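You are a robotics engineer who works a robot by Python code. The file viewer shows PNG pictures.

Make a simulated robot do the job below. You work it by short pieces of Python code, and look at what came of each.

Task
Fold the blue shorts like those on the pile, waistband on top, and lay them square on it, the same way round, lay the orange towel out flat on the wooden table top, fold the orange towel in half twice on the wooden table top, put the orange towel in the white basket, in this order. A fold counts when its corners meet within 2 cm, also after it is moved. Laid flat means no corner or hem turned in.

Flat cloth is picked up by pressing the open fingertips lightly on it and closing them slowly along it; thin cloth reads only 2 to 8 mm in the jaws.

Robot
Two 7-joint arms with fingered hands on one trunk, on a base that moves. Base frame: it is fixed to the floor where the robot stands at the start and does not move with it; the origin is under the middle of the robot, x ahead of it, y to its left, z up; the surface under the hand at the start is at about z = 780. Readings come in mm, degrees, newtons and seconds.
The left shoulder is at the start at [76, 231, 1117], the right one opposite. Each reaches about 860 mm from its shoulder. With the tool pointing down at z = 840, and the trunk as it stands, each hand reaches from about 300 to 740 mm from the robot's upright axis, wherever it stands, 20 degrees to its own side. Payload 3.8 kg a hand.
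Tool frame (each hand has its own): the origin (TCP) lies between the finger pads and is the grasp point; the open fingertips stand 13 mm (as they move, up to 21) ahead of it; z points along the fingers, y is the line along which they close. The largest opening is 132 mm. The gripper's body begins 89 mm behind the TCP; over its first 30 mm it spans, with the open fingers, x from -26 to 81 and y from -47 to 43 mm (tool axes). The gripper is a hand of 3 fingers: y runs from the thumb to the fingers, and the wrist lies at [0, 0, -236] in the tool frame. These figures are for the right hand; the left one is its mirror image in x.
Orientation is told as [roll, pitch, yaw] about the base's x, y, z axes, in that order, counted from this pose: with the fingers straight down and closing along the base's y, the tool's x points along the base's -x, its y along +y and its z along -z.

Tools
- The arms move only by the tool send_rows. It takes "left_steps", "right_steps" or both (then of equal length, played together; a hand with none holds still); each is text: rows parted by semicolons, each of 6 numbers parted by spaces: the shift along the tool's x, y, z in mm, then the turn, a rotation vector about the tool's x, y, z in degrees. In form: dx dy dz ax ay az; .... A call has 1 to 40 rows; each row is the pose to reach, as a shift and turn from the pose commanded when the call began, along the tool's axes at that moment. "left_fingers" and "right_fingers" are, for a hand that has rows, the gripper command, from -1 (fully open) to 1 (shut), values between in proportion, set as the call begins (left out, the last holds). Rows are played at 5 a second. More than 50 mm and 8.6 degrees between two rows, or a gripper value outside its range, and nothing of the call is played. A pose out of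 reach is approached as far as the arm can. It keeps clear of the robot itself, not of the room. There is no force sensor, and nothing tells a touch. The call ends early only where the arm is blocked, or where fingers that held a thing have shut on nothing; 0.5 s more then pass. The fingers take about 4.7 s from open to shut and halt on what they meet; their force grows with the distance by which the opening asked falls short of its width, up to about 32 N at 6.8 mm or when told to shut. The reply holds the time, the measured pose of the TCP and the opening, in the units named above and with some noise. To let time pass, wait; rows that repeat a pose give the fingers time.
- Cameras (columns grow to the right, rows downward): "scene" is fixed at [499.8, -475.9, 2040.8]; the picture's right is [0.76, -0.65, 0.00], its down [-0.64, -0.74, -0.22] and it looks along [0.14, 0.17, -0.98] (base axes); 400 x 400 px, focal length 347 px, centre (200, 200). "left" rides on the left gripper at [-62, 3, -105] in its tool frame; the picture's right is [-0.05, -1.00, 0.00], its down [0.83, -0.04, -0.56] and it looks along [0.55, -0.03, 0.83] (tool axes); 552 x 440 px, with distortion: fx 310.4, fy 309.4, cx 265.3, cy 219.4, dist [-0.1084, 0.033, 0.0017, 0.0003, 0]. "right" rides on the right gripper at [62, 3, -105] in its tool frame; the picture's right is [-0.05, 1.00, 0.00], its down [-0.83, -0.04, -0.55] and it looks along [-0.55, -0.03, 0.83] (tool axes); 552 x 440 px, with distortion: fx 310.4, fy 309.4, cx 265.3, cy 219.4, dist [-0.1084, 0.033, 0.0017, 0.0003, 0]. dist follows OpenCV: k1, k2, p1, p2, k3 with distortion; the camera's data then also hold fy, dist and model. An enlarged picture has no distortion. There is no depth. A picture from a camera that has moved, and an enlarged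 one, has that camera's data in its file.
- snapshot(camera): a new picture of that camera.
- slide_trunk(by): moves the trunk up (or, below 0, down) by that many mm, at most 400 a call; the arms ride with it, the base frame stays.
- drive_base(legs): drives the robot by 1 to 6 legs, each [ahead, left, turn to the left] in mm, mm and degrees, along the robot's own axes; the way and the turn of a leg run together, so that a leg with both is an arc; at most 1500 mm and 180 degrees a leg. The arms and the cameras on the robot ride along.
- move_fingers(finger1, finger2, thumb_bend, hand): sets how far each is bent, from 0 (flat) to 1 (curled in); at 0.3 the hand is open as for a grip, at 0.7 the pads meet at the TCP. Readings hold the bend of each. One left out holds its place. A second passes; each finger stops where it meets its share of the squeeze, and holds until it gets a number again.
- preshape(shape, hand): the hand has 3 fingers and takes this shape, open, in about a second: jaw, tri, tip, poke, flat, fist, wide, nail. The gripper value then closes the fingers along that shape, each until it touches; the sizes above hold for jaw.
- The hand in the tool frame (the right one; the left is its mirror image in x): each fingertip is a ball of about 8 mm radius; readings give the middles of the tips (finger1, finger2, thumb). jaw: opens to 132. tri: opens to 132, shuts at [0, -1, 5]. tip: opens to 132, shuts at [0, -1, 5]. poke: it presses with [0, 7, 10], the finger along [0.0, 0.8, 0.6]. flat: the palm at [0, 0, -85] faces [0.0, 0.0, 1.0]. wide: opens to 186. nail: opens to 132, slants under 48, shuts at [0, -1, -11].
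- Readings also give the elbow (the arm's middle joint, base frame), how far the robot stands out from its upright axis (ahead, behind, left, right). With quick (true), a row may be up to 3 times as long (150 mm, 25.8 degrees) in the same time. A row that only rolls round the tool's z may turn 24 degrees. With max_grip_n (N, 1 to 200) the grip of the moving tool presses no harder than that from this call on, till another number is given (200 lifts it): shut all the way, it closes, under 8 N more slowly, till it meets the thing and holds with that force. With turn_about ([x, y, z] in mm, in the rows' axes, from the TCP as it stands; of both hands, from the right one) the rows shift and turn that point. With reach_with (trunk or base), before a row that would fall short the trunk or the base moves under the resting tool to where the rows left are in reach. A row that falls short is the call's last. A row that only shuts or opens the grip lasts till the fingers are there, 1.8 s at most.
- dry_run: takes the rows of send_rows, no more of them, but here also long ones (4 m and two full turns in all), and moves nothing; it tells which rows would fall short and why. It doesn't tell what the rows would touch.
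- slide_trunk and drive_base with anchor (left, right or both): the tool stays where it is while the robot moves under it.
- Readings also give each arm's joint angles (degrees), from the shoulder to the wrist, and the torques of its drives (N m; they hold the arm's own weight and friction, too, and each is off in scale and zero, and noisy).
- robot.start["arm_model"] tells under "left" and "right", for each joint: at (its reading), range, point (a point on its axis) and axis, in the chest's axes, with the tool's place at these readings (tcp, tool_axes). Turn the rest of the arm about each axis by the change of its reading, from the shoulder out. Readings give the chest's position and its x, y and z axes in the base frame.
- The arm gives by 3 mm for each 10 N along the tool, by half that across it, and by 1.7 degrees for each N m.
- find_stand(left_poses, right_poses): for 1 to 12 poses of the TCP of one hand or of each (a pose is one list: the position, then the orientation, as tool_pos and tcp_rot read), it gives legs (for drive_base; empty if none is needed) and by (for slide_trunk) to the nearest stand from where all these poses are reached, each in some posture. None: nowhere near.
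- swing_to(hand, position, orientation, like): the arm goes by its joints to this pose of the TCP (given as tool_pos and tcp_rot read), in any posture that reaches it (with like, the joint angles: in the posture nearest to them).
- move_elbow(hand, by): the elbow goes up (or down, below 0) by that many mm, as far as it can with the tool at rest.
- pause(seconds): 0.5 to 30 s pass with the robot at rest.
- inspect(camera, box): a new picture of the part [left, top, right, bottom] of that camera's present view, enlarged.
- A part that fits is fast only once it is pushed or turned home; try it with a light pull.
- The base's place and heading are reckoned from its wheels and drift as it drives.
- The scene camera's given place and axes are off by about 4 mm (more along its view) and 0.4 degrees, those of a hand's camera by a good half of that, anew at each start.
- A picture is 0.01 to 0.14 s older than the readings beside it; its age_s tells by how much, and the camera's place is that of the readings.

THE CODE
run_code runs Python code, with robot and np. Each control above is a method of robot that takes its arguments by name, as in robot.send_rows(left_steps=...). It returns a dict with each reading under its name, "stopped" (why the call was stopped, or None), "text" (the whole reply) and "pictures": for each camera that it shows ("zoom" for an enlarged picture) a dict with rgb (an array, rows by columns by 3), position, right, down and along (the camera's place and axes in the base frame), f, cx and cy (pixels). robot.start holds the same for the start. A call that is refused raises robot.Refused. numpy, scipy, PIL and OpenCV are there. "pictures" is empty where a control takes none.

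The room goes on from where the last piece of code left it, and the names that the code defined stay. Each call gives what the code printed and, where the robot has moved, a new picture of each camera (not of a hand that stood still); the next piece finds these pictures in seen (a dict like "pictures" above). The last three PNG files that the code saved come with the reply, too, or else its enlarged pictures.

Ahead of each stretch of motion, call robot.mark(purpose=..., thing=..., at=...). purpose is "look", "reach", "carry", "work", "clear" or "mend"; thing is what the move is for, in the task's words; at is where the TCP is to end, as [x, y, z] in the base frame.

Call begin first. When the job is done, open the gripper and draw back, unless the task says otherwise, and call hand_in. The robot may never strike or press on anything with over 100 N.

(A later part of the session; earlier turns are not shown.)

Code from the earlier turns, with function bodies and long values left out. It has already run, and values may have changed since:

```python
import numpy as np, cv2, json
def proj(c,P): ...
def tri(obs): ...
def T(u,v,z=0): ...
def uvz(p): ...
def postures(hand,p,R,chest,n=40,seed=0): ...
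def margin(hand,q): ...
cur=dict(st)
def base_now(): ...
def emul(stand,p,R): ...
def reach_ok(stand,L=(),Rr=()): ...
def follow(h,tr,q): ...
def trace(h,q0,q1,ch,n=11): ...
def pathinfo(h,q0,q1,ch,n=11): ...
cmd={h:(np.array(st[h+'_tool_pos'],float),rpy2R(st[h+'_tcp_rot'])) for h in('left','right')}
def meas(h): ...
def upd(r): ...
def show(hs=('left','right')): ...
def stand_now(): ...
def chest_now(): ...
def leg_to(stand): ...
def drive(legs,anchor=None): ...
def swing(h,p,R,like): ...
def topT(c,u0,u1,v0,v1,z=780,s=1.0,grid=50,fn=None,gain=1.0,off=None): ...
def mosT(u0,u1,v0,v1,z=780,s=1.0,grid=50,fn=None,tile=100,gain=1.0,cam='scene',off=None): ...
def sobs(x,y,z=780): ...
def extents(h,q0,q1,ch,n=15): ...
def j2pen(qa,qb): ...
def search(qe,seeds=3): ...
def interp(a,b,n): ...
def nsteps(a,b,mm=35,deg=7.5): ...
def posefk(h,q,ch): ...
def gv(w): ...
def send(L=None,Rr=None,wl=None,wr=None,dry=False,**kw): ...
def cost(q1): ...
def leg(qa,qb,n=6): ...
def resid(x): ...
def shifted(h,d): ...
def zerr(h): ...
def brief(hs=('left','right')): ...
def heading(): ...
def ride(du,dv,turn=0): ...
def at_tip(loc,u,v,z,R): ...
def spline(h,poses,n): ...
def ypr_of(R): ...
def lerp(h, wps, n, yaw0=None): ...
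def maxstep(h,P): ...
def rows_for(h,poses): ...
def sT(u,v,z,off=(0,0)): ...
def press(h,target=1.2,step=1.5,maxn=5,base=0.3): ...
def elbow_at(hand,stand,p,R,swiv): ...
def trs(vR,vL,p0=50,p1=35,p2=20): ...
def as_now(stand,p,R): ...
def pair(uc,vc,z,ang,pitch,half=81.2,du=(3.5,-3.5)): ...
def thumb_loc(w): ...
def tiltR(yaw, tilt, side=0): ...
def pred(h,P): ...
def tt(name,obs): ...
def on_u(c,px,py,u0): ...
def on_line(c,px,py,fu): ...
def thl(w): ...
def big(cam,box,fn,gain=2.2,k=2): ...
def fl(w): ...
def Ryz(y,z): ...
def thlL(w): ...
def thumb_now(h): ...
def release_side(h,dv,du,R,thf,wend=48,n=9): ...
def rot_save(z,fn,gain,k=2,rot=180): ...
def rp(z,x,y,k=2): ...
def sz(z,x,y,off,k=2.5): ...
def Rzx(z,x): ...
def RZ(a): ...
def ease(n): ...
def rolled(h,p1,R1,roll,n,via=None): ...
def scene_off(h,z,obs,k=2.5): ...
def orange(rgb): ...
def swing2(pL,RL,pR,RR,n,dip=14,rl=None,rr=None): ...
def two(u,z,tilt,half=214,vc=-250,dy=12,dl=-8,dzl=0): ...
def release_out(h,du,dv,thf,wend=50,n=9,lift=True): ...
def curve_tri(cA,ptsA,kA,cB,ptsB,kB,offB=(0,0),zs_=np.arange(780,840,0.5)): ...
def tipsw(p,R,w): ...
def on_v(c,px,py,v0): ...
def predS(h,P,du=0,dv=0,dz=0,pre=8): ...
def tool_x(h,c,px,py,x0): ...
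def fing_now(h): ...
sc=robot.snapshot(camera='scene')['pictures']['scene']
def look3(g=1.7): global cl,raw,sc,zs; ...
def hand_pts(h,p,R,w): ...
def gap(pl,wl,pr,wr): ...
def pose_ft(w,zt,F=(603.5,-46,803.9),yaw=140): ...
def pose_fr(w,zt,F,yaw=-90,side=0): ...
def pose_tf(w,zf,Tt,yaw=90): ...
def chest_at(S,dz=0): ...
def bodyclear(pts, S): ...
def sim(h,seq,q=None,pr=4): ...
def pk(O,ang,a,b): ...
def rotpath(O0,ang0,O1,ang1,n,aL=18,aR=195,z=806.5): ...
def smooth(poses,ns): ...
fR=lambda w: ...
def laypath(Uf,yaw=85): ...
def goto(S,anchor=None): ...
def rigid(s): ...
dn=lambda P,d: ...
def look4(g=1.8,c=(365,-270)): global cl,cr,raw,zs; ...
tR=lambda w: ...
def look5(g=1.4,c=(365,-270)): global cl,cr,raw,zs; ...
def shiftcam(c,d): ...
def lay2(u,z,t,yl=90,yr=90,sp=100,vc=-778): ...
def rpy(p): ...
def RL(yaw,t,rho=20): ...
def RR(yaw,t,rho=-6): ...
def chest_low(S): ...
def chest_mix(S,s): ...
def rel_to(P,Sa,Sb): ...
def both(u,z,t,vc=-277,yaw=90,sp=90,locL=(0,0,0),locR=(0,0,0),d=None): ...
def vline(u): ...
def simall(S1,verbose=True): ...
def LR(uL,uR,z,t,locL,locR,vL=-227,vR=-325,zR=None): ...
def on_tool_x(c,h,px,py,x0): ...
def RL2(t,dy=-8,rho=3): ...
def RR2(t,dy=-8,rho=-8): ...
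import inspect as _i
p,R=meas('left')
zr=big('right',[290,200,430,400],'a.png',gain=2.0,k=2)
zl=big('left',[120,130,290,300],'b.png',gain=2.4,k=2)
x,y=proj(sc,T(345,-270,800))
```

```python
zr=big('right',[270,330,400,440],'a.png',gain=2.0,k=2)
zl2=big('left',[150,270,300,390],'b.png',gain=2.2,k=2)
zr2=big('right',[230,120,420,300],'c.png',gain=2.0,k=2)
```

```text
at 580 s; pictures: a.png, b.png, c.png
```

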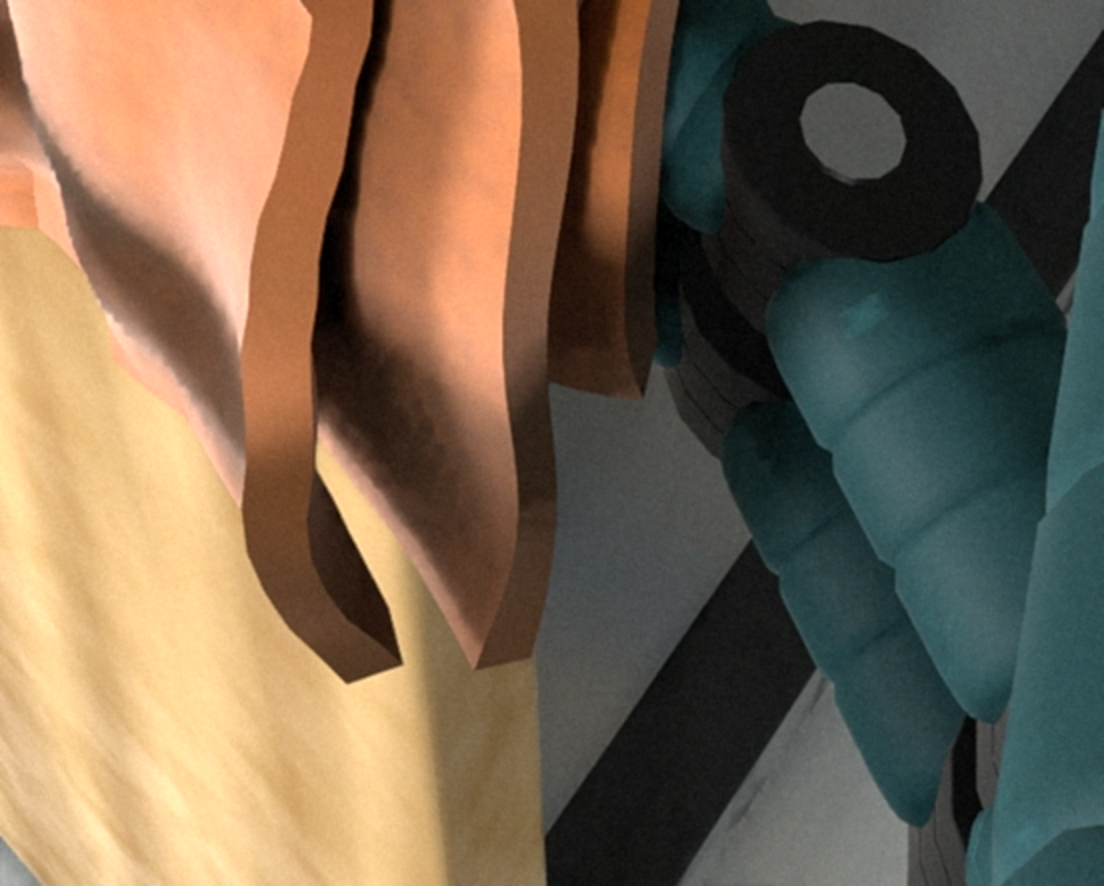

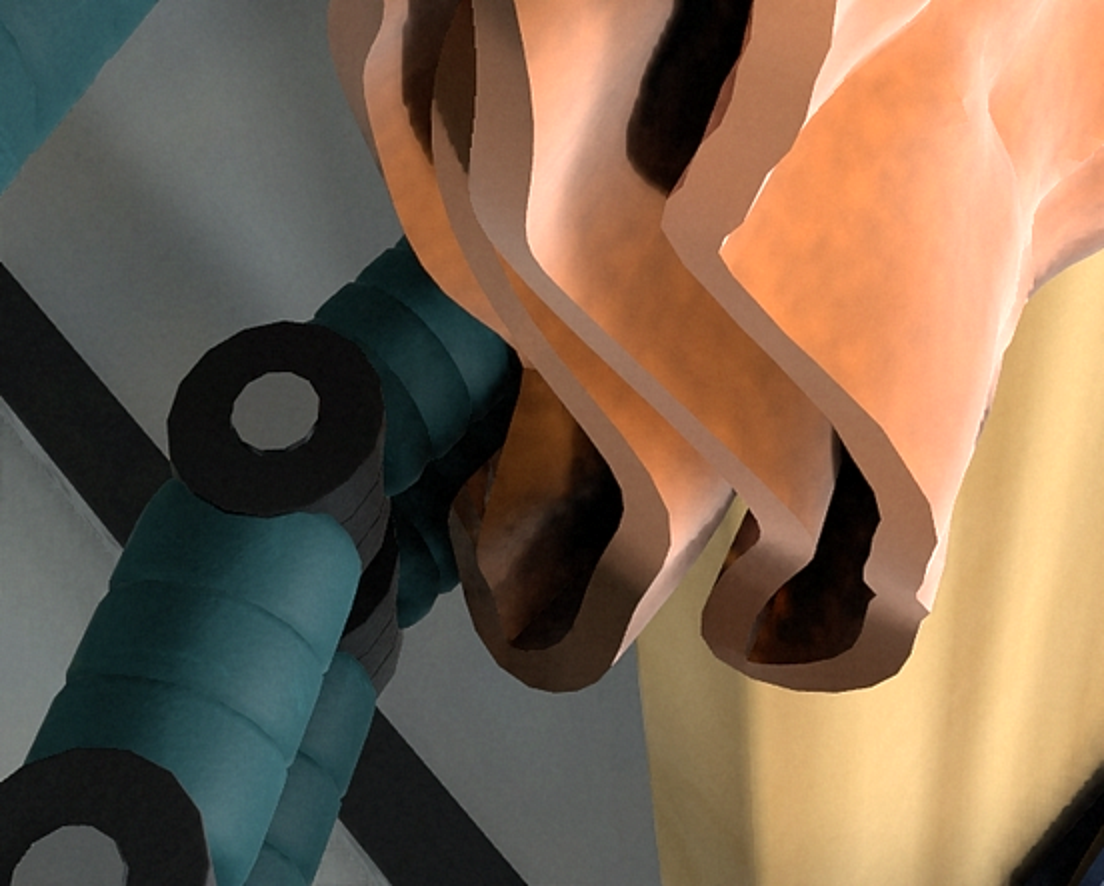

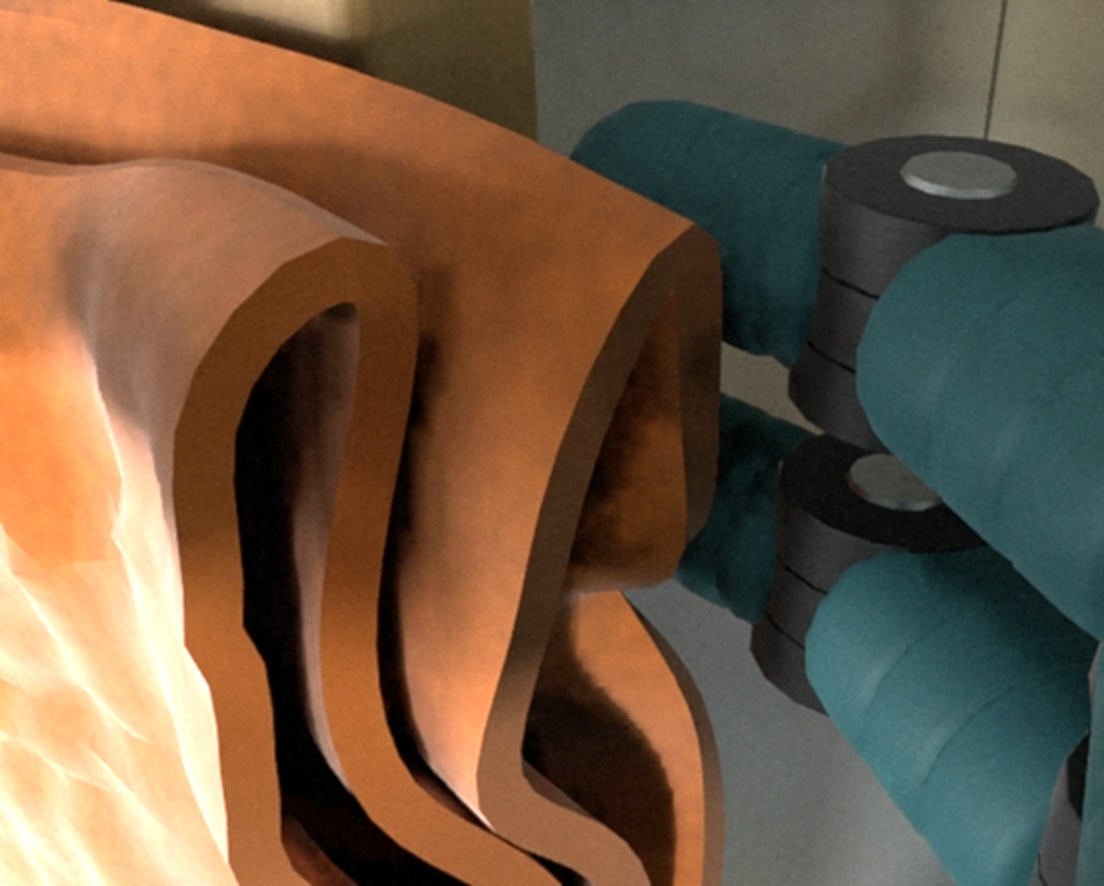

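```python
def o2(z,x,y): return (z,x/2,y/2)
L1=tt('L1',[o2(zl,455,390),o2(zr,636,397)])
L3=tt('L3',[o2(zl,604,391),o2(zr,504,662)])
L4=tt('L4',[o2(zl,762,444),o2(zr,375,673)])
for v in (-200,-204,-208): print('L2',on_v(zl,588/2,190/2,v))
F1=tt('Flow',[o2(zl2,555,675),o2(zr2,698,245)])
F2=tt('Fup',[o2(zl2,820,678),o2(zr2,355,270)])
# cross-check of the two cameras on joint rivets
tt('left inner rivet',[o2(zl,325,495),o2(zr,853,133)])
tt('right inner rivet',[o2(zl2,275,412),o2(zr2,895,482)])
print(uvz(zl['position']),uvz(zr['position']))
for h in ('left','right'):
    p,R=meas(h)
    for n,P in (('L1',L1),('L3',L3),('L4',L4),('F1',F1),('F2',F2)):
        print(h,n,(R.T@(T(*P)-p)).round(1))
```

```text
L1 [ 318.7 -215.4  792.5] [2.3 2.3]
L3 [ 317.7 -205.9  810.6] [2.2 2.2]
L4 [ 323.1 -208.8  817.8] [2.7 2.7]
L2 [323.0, -200.0, 800.0]
L2 [327.0, -204.0, 794.0]
L2 [331.0, -208.0, 788.0]
Flow [ 323.3 -343.7  786.8] [0.9 0.9]
Fup [ 339.5 -345.2  803.2] [0.8 0.8]
left inner rivet [ 314.5 -232.7  773.9] [1.1 1.1]
right inner rivet [ 315.5 -314.7  766.8] [2.2 2.2]
[ 277.43129749 -155.89600756  866.8       ] [ 274.8431551  -392.00674751  865.3       ]
left L1 [ -9.1  25.1 -18.1]
left L3 [-18.   13.3 -32.3]
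left L4 [-15.5   4.2 -33.2]
left F1 [117.7  18.7   1.6]
left F2 [117.8  -4.4   1.9]
right L1 [-108.2   42.4  -16. ]
right L3 [-119.4   30.9  -28.8]
right L4 [-117.4   21.8  -29.9]
right F1 [ 19.7  30.8 -13.6]
right F2 [ 18.9   7.7 -13.1]
at 580 s; pictures: none, as the robot has not moved
```

```python
def curve3(cA,ptsA,cB,ptsB,n=12):
    # for each point of A find best match on polyline B
    B=np.array(ptsB,float);Bs=np.vstack([np.linspace(B[i],B[i+1],n,endpoint=False) for i in range(len(B)-1)]+[B[-1:]])
    for a in ptsA:
        res=[]
        for b in Bs:
            P,e=tri([o2(cA,*a),o2(cB,*b)]);res.append((np.mean(e),uvz(P),b))
        e=np.array([r[0] for r in res])
        idx=[i for i in range(len(e)) if (i==0 or e[i]<=e[i-1]) and (i==len(e)-1 or e[i]<=e[i+1]) and e[i]<3]
        print(a,[(res[i][1].round(0).tolist(),res[i][2].round().tolist(),round(res[i][0],1)) for i in idx])
hemR=[(705,260),(702,400),(700,510),(680,570),(620,585),(580,592),(625,595),(665,650),(700,720),(713,800),(713,880)]
for a in [(705,300),(702,400),(700,510),(680,570),(620,585),(580,592),(625,595),(665,650),(700,720),(713,800),(713,880)]:
    print(a,[on_v(zr2,a[0]/2,a[1]/2,v) for v in (-334,-322,-311,-300,-285,-270)])
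print()
for a in [(345,50),(380,170),(420,255),(470,310),(520,360),(500,440),(465,500),(470,580),(500,650)]:
    print(a,[on_v(zl2,a[0]/2,a[1]/2,v) for v in (-334,-322,-311,-300,-285,-270)])
```

```text
(705, 300) [[329.0, -334.0, 779.0], [340.0, -322.0, 761.0], [350.0, -311.0, 744.0], [360.0, -300.0, 728.0], [374.0, -285.0, 706.0], [388.0, -270.0, 683.0]]
(702, 400) [[321.0, -334.0, 790.0], [331.0, -322.0, 775.0], [340.0, -311.0, 761.0], [349.0, -300.0, 747.0], [361.0, -285.0, 727.0], [373.0, -270.0, 708.0]]
(700, 510) [[315.0, -334.0, 801.0], [323.0, -322.0, 788.0], [331.0, -311.0, 775.0], [338.0, -300.0, 763.0], [349.0, -285.0, 747.0], [359.0, -270.0, 730.0]]
(680, 570) [[313.0, -334.0, 807.0], [320.0, -322.0, 794.0], [327.0, -311.0, 783.0], [335.0, -300.0, 772.0], [344.0, -285.0, 757.0], [354.0, -270.0, 742.0]]
(620, 585) [[315.0, -334.0, 810.0], [323.0, -322.0, 798.0], [330.0, -311.0, 788.0], [338.0, -300.0, 777.0], [348.0, -285.0, 763.0], [358.0, -270.0, 748.0]]
(580, 592) [[316.0, -334.0, 812.0], [325.0, -322.0, 800.0], [332.0, -311.0, 790.0], [340.0, -300.0, 780.0], [351.0, -285.0, 766.0], [361.0, -270.0, 752.0]]
(625, 595) [[314.0, -334.0, 810.0], [322.0, -322.0, 799.0], [329.0, -311.0, 788.0], [337.0, -300.0, 778.0], [347.0, -285.0, 764.0], [357.0, -270.0, 749.0]]
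(665, 650) [[309.0, -334.0, 813.0], [316.0, -322.0, 802.0], [323.0, -311.0, 792.0], [330.0, -300.0, 782.0], [338.0, -285.0, 768.0], [347.0, -270.0, 755.0]]
(700, 720) [[305.0, -334.0, 816.0], [311.0, -322.0, 806.0], [317.0, -311.0, 797.0], [323.0, -300.0, 787.0], [330.0, -285.0, 775.0], [338.0, -270.0, 762.0]]
(713, 800) [[301.0, -334.0, 820.0], [307.0, -322.0, 811.0], [312.0, -311.0, 803.0], [317.0, -300.0, 794.0], [324.0, -285.0, 783.0], [331.0, -270.0, 771.0]]
(713, 880) [[299.0, -334.0, 825.0], [304.0, -322.0, 816.0], [308.0, -311.0, 809.0], [313.0, -300.0, 801.0], [319.0, -285.0, 790.0], [325.0, -270.0, 780.0]]

(345, 50) [[347.0, -334.0, 723.0], [343.0, -322.0, 733.0], [338.0, -311.0, 742.0], [334.0, -300.0, 751.0], [328.0, -285.0, 763.0], [322.0, -270.0, 775.0]]
(380, 170) [[341.0, -334.0, 739.0], [336.0, -322.0, 747.0], [333.0, -311.0, 755.0], [329.0, -300.0, 763.0], [323.0, -285.0, 774.0], [318.0, -270.0, 785.0]]
(420, 255) [[337.0, -334.0, 750.0], [333.0, -322.0, 758.0], [330.0, -311.0, 765.0], [326.0, -300.0, 772.0], [321.0, -285.0, 782.0], [316.0, -270.0, 792.0]]
(470, 310) [[337.0, -334.0, 758.0], [333.0, -322.0, 765.0], [329.0, -311.0, 772.0], [326.0, -300.0, 779.0], [321.0, -285.0, 788.0], [316.0, -270.0, 797.0]]
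(520, 360) [[337.0, -334.0, 766.0], [333.0, -322.0, 772.0], [329.0, -311.0, 779.0], [325.0, -300.0, 785.0], [320.0, -285.0, 793.0], [315.0, -270.0, 802.0]]
(500, 440) [[330.0, -334.0, 771.0], [327.0, -322.0, 777.0], [324.0, -311.0, 783.0], [320.0, -300.0, 789.0], [316.0, -285.0, 797.0], [311.0, -270.0, 805.0]]
(465, 500) [[325.0, -334.0, 773.0], [321.0, -322.0, 779.0], [319.0, -311.0, 785.0], [316.0, -300.0, 791.0], [312.0, -285.0, 799.0], [308.0, -270.0, 807.0]]
(470, 580) [[320.0, -334.0, 779.0], [318.0, -322.0, 785.0], [315.0, -311.0, 790.0], [312.0, -300.0, 796.0], [309.0, -285.0, 803.0], [305.0, -270.0, 811.0]]
(500, 650) [[318.0, -334.0, 786.0], [316.0, -322.0, 791.0], [313.0, -311.0, 796.0], [311.0, -300.0, 801.0], [307.0, -285.0, 808.0], [304.0, -270.0, 815.0]]
at 580 s; pictures: none, as the robot has not moved
```

```python
fL=fing_now('left');fR=fing_now('right');print(fL,fR)
RLa=RL2(48,rho=2,dy=-5);RRa=RR2(39)
pl=at_tip(fl(37),fL[0]-1,fL[1],fL[2]+13,RLa)
pr=at_tip(fl(52),fR[0]+2,fR[1],fR[2]+18,RRa)
PL=spline('left',[pl],[5]);PR=spline('right',[pr],[5])
print(tipsw(*pl,37),tipsw(*pr,52),gap(pl,37,pr,52))
pred('left',PL);pred('right',PR)
for P,w in ((PL,37),(PR,52)):
    print([tipsw(*p,w)[1].round(1).tolist() for p in P])
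send(PL,PR,dry=True);
```

```text
[ 333.4152841  -226.05031492  774.85525947] [ 335.44057749 -322.87056759  772.52656708]
(array([ 367.53064275, -229.50627764,  827.80858109]), array([ 332.4152841 , -226.05031492,  787.85525947])) (array([ 389.6644001 , -330.68041762,  833.85067808]), array([ 337.44057749, -322.87056759,  790.52656708])) 7.5
left [ 348. -227.  800.] [  45.   13.  -80.  113.   -8. -100.  -93.] 0.0 elb [219.  90. 932.]
left [ 347. -227.  802.] [  45.   13.  -81.  113.   -9. -100.  -93.] 0.0 elb [219.  90. 932.]
left [ 347. -227.  805.] [  45.   13.  -81.  114.   -9. -101.  -93.] 0.0 elb [220.  90. 932.]
left [ 347. -227.  808.] [  45.   13.  -81.  114.   -9. -101.  -93.] 0.0 elb [220.  90. 933.]
left [ 346. -227.  810.] [  45.   13.  -81.  114.  -10. -101.  -93.] 0.0 elb [221.  89. 933.]
left [ 346. -227.  810.] [  45.   13.  -81.  114.  -10. -101.  -93.] 0.0 elb [221.  89. 933.]
right [ 356. -326.  803.] [  69.   52. -111.  137.   -1.  -87.  -53.] 0.0 elb [ 274. -590. 1103.]
right [ 357. -327.  806.] [  70.   53. -110.  137.    1.  -86.  -53.] 0.0 elb [ 274. -592. 1110.]
right [ 358. -327.  809.] [  71.   54. -110.  138.    4.  -84.  -54.] 0.0 elb [ 275. -594. 1117.]
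right [ 359. -327.  812.] [  72.   54. -109.  138.    6.  -83.  -54.] 0.0 elb [ 276. -596. 1124.]
right [ 360. -327.  815.] [  73.   55. -108.  138.    9.  -81.  -55.] 0.0 elb [ 276. -598. 1131.]
right [ 360. -327.  815.] [  73.   55. -108.  138.    9.  -81.  -55.] 0.0 elb [ 276. -598. 1131.]
[[333.1, -226.3, 777.6], [332.9, -226.2, 780.2], [332.8, -226.2, 782.7], [332.6, -226.1, 785.3], [332.4, -226.1, 787.9]]
[[335.5, -323.0, 776.5], [335.9, -322.9, 780.0], [336.4, -322.9, 783.5], [336.9, -322.9, 787.0], [337.4, -322.9, 790.5]]
every row is in reach
left fingertips at the last pose, as now bent (base frame): [[308.0, -251.0, 790.0], [303.0, -275.0, 790.0], [344.0, -271.0, 835.0]]
right fingertips at the last pose, as now bent (base frame): [[298.0, -371.0, 791.0], [302.0, -348.0, 793.0], [350.0, -373.0, 836.0]]
at 580 s; pictures: scene
```

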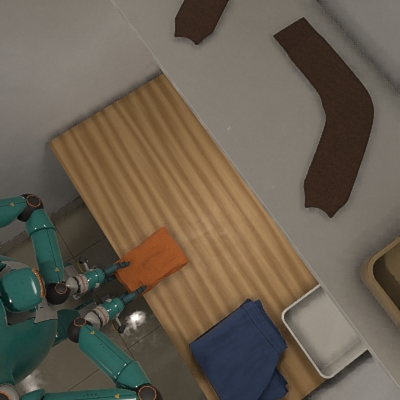

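```python
robot.mark(purpose='reach',thing='orange towel',at=pl[0].tolist())
r=send(PL,PR,wl=37)
show()
look5(c=(350,-270))
```

```text
t 581.2 stopped None base [-17.6, -161.7, -6.5] chest [-34.6, -161.8, 1184.0]
left uvz [ 346.5 -227.1  811.7] err [ 0.3 -0.   1.3] 0.2 w 37.7 q [45.0, 13.0, -81.0, 114.0, -10.0, -102.0, -93.0] elb [221.  90. 933.]
   tips [[-11.8, 25.9, 4.2], [12.6, 25.6, 4.5], [-0.5, -27.6, 4.0]] tq [9.53, -3.29, 4.3, 5.55, -0.79, 0.1, -0.02]
right uvz [ 360.9 -327.2  816.6] err [ 0.7 -0.4  1.3] 0.2 w 51.5 q [73.0, 55.0, -108.0, 138.0, 9.0, -82.0, -55.0] elb [ 276. -599. 1131.]
   tips [[12.1, 34.0, 4.3], [-11.7, 34.4, 6.0], [0.0, -34.7, 4.2]] tq [12.11, 3.15, 3.37, 2.31, -0.38, -0.12, -0.03]
at 581 s; pictures: scene, right, left, a.png, b.png, c.png
```

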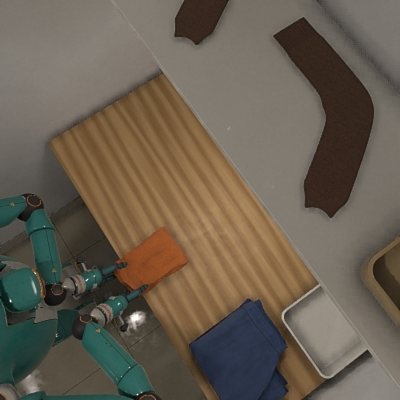

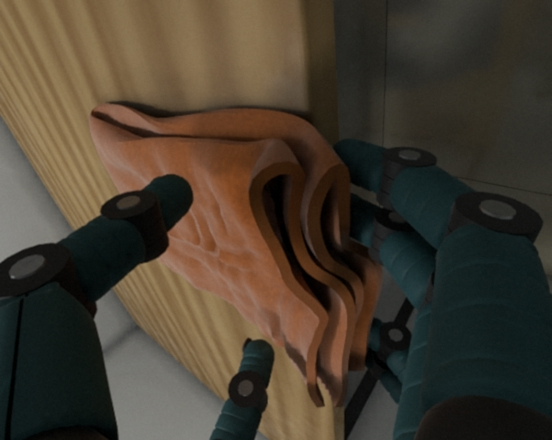

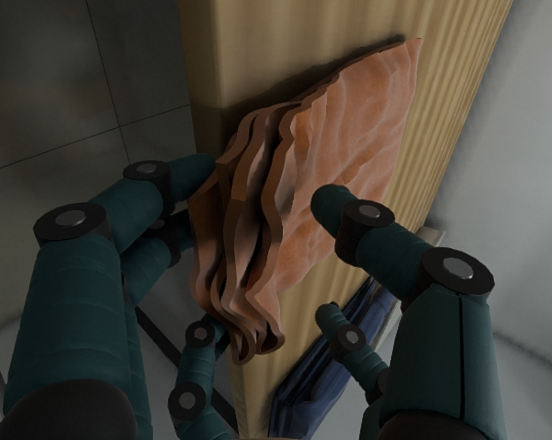

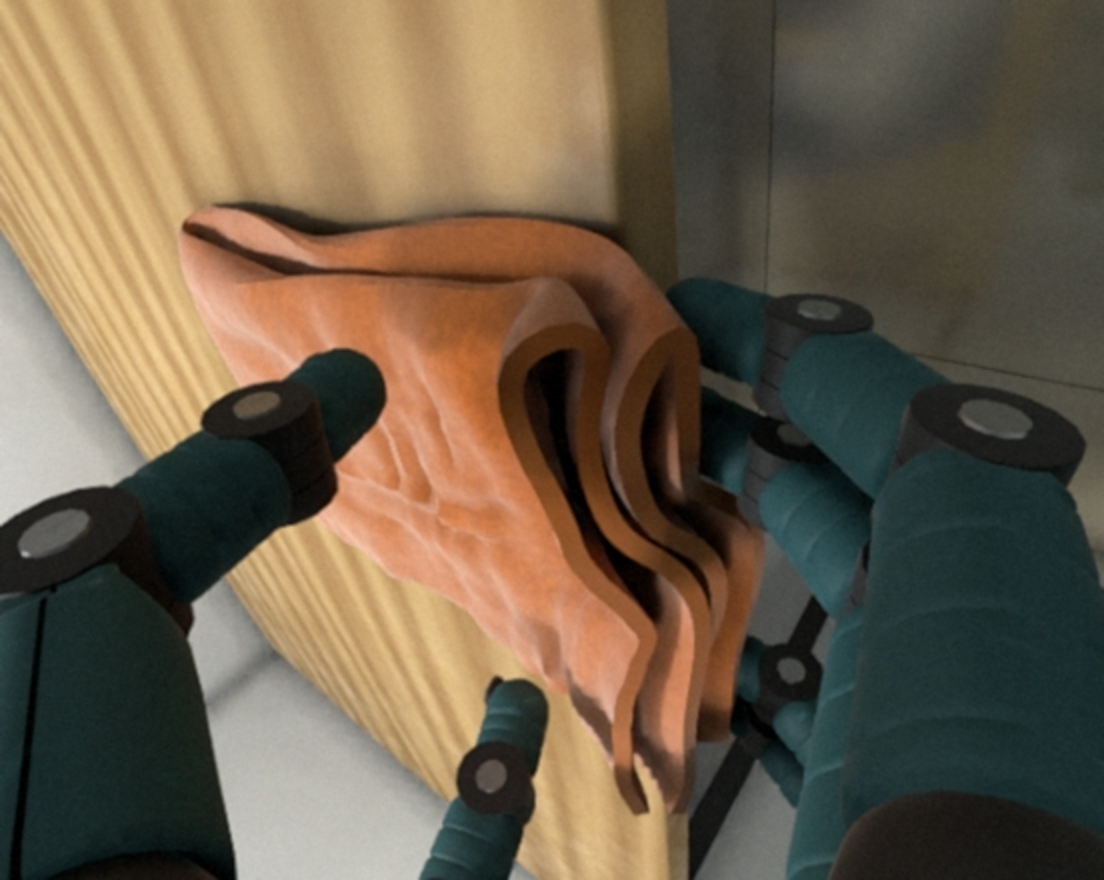

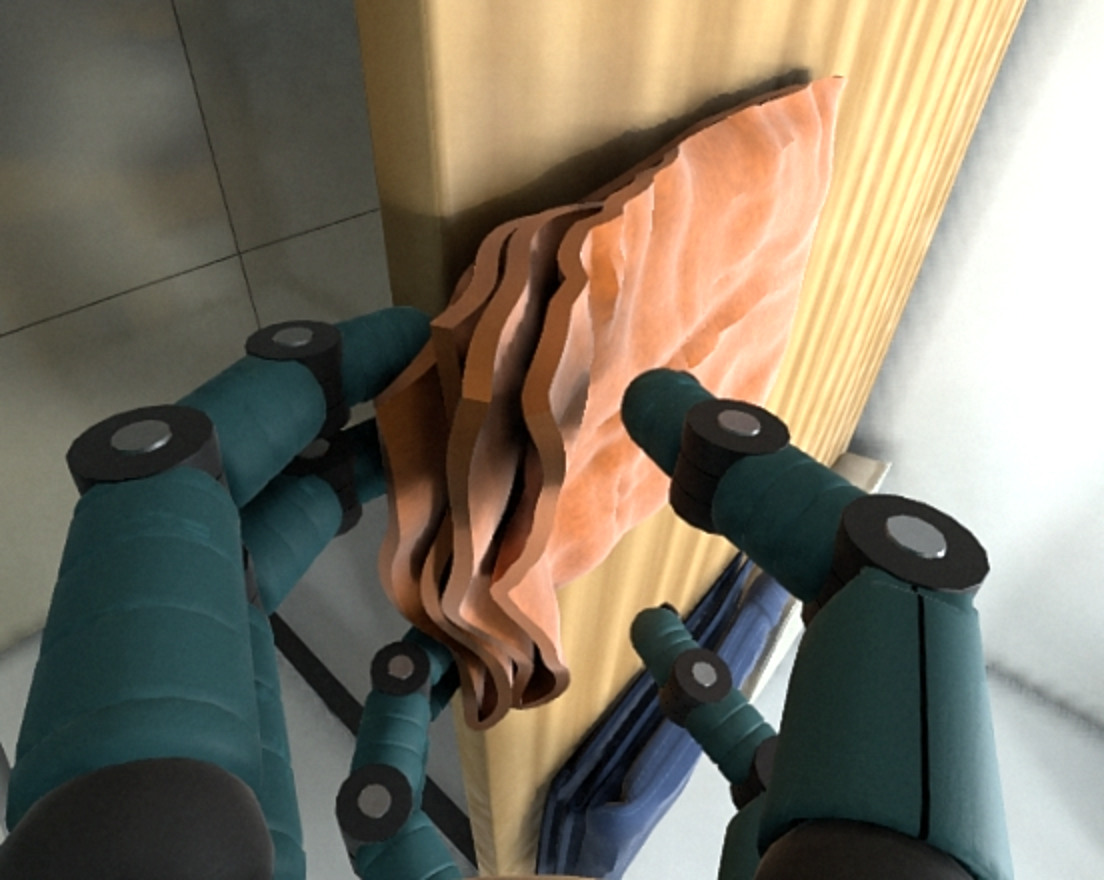

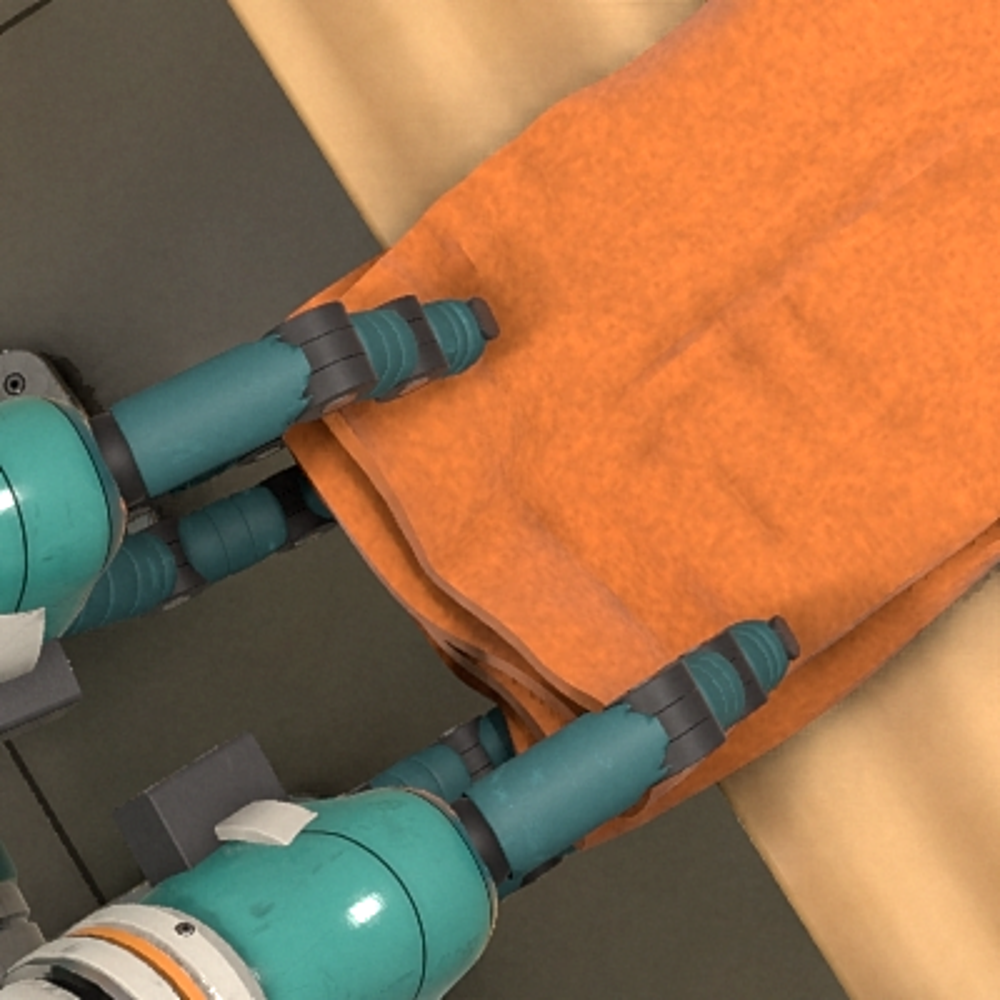

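```python
zl=big('left',[150,120,330,264],'a.png',gain=2.4,k=2)
zr=big('right',[280,330,410,434],'b.png',gain=2.0,k=2)
```

```text
at 581 s; pictures: a.png, b.png
```

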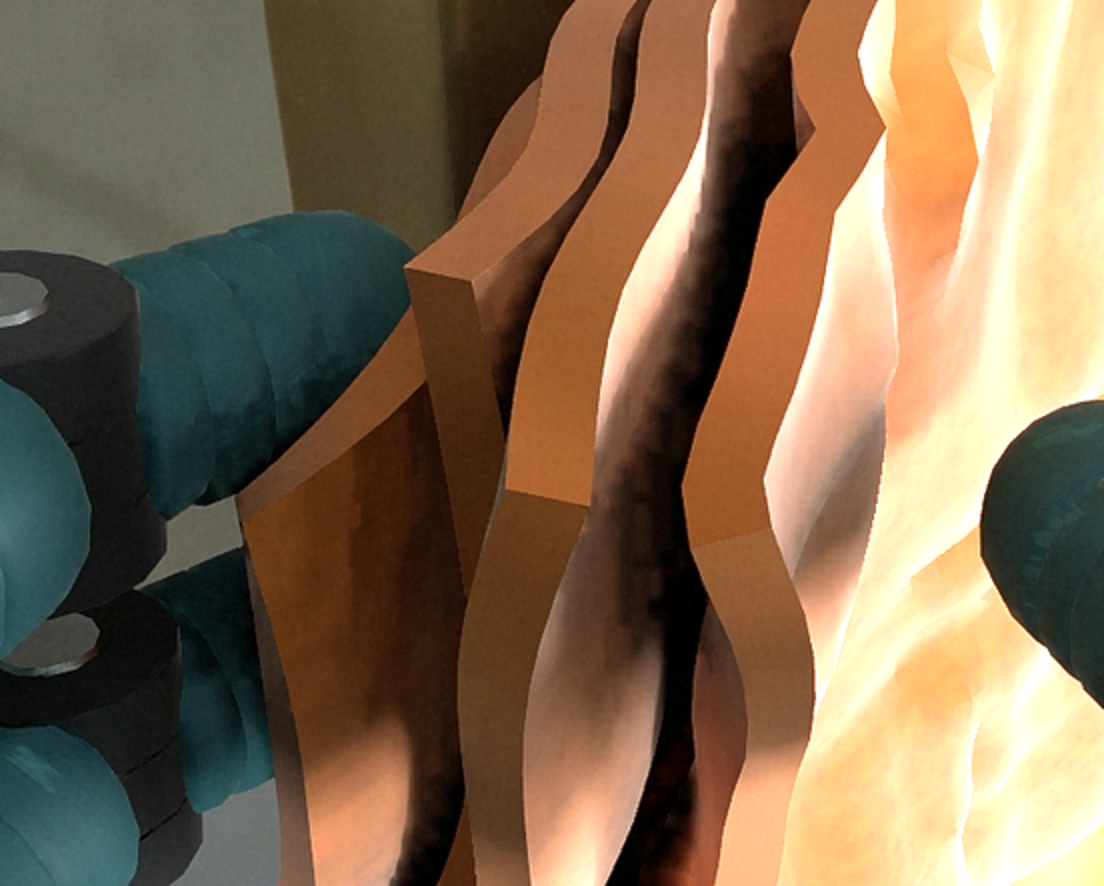

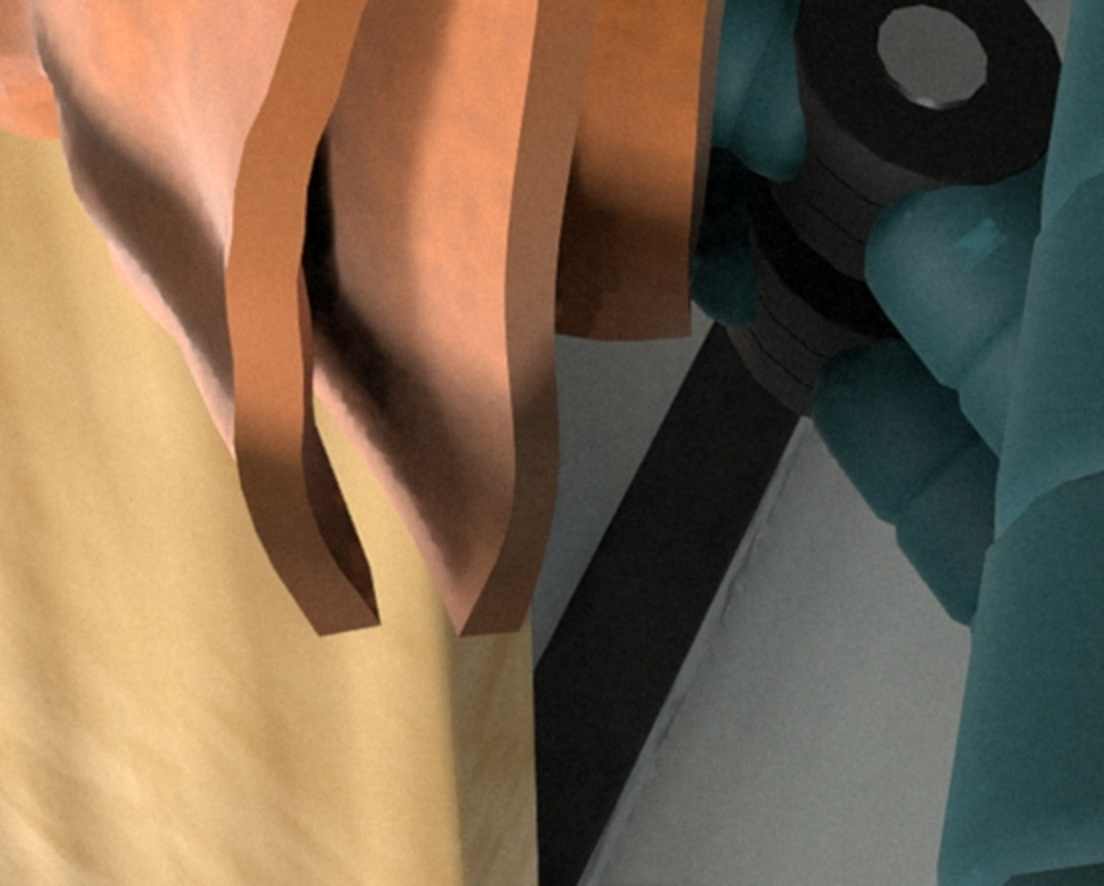

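```python
zl2=big('left',[170,275,300,379],'a.png',gain=2.2,k=2)
zr2=big('right',[220,125,420,285],'b.png',gain=2.2,k=2)
```

```text
at 581 s; pictures: a.png, b.png
```

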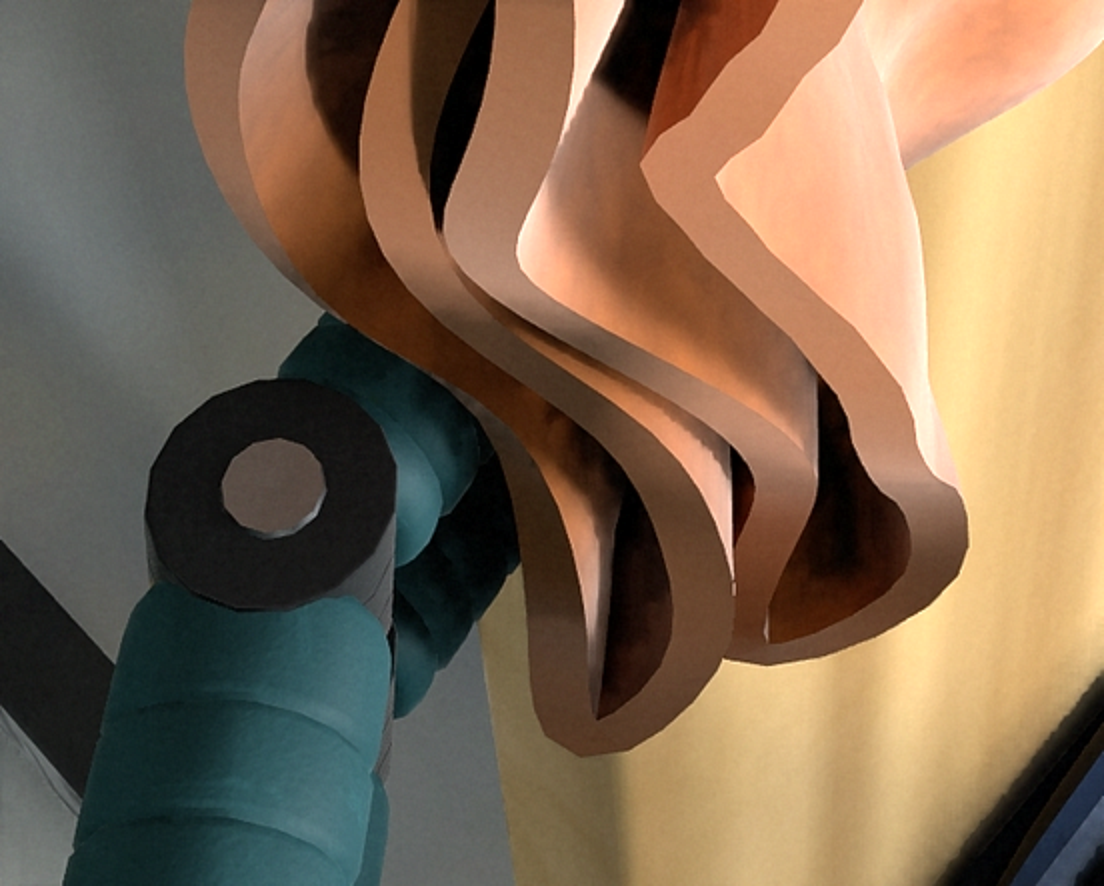

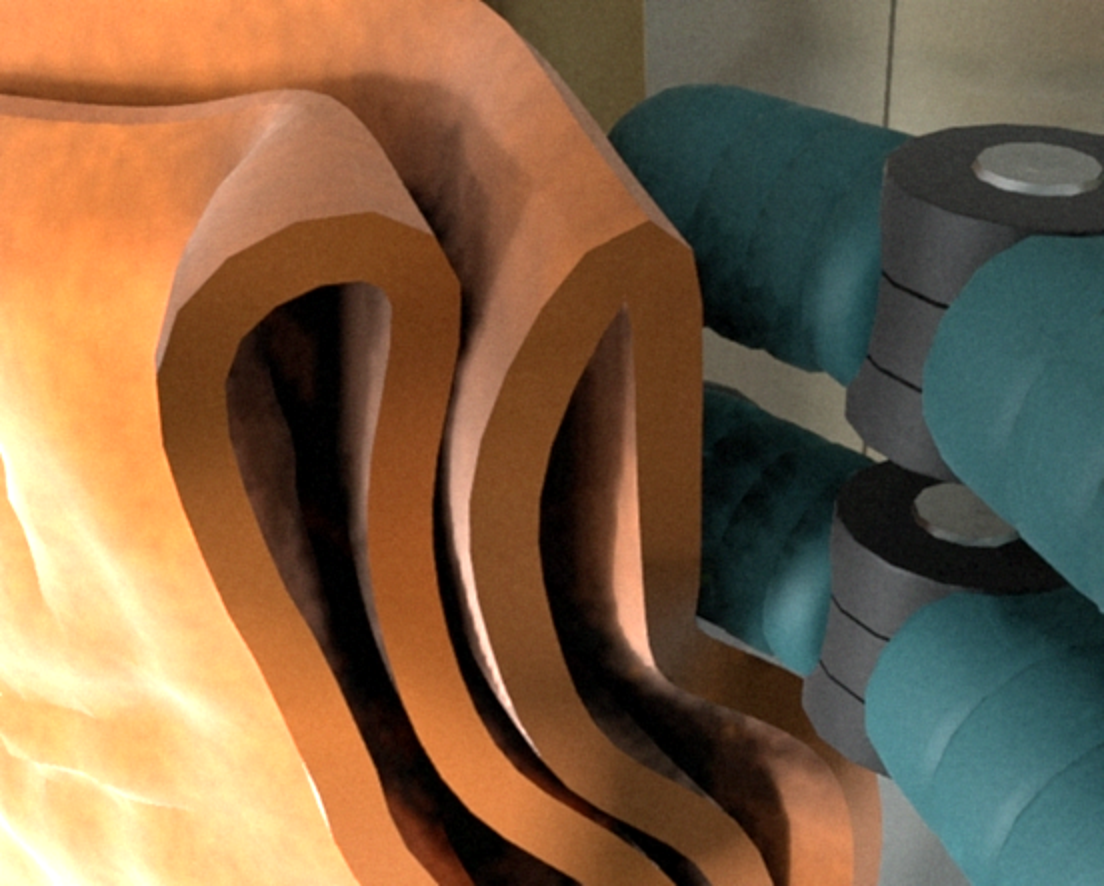

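```python
L1=tt('L1',[o2(zl,241,508),o2(zr,690,335)])
L3=tt('L3',[o2(zl,548,498),o2(zr,492,632)])
L4=tt('L4',[o2(zl,733,540),o2(zr,350,630)])
for v in (-200,-204,-208): print('L2',on_v(zl,440/2,274/2,v))
L2=np.array(on_v(zl,440/2,274/2,-203))
F1=tt('Flow',[o2(zl2,595,738),o2(zr2,645,258)])
F2=tt('Fup',[o2(zl2,830,635),o2(zr2,335,250)])
for h,S in (('left',(('L1',L1),('L2',L2),('L3',L3),('L4',L4))),('right',(('F1',F1),('F2',F2)))):
    p,R=meas(h)
    for n,P in S: print(h,n,(R.T@(T(*P)-p)).round(1))
for nm,a,b in (('L1hem',(668,500),(545,520)),('L4hem',(200,450),(930,500)),('L3hem',(400,560),(780,480))):
    print(nm,[on_tool_x(zr2,'right',a[0]/2,a[1]/2,x).tolist() for x in (12,0,-12)])
```

```text
L1 [ 319.6 -215.6  803. ] [2. 2.]
L3 [ 323.4 -206.6  825. ] [2.4 2.4]
L4 [ 330.5 -210.2  831.1] [2.9 2.9]
L2 [325.0, -200.0, 813.0]
L2 [329.0, -204.0, 807.0]
L2 [334.0, -208.0, 802.0]
Flow [ 330.8 -343.7  807. ] [2.9 2.9]
Fup [ 348.6 -344.9  814.8] [2.7 2.7]
left L1 [ -8.7  25.1 -15.2]
left L2 [-22.   15.7 -14.3]
left L3 [-17.5   6.6 -28. ]
left L4 [-14.6  -2.9 -26.5]
right F1 [ 19.1  27.3 -12.6]
right F2 [18.4  8.6 -7.3]
L1hem [[12.0, 23.0, -28.8], [0.0, 27.9, -10.6], [-12.0, 32.8, 7.6]]
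L4hem [[12.0, -2.7, -21.3], [0.0, -4.0, -1.3], [-12.0, -5.3, 18.7]]
L3hem [[12.0, 8.0, -33.4], [0.0, 9.4, -16.3], [-12.0, 10.7, 0.8]]
at 581 s; pictures: none, as the robot has not moved
```

```python
pL,RLc=cmd['left'];pR,RRc=cmd['right']
PL=[(pL+RLc[:,1]*s,RLc) for s in (3.5,6.5,9,9,9,9)]
PR=[(pR+RRc[:,1]*s,RRc) for s in (3,5.5,8,10,11.5,12.5)]
print(tipsw(*PL[-1],19),tipsw(*PR[-1],19),gap(PL[-1],19,PR[-1],19))
robot.mark(purpose='reach',thing='orange towel',at=PL[-1][0].tolist())
r=send(PL,PR,wl=19,wr=19,max_grip_n=10)
show()
zl=big('left',[150,120,330,264],'a.png',gain=2.4,k=2)
zr2=big('right',[200,125,400,285],'b.png',gain=2.2,k=2)
zl2=big('left',[170,275,300,379],'c.png',gain=2.2,k=2)
```

```text
(array([ 355.53212423, -228.45654329,  814.43197423]), array([ 332.4152841 , -226.05031492,  787.85525947])) (array([ 367.34649802, -327.54384104,  815.60038674]), array([ 340.51890881, -323.30319884,  793.04384865])) 4.0
t 582.9 stopped None base [-17.6, -161.7, -6.5] chest [-34.7, -161.9, 1184.0]
left uvz [ 340.8 -226.9  805.4] err [ 0.6 -0.3  1.7] 0.2 w 17.5 q [45.0, 12.0, -82.0, 114.0, -11.0, -101.0, -92.0] elb [218.  89. 930.]
   tips [[-11.9, 13.3, 3.3], [12.4, 13.1, 4.2], [0.3, -15.5, 2.7]] tq [9.9, -3.65, 4.41, 5.41, -0.81, -0.07, 0.06]
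right uvz [ 351.3 -326.   808.7] err [ 0.7 -0.6  1.3] 0.2 w 16.8 q [71.0, 54.0, -109.0, 138.0, 7.0, -83.0, -54.0] elb [ 275. -596. 1121.]
   tips [[11.6, 13.4, 3.5], [-12.6, 13.7, 3.9], [0.5, -14.2, 2.6]] tq [12.16, 3.13, 3.48, 2.53, -0.31, -0.15, -0.04]
at 583 s; pictures: scene, right, left, a.png, b.png, c.png
```

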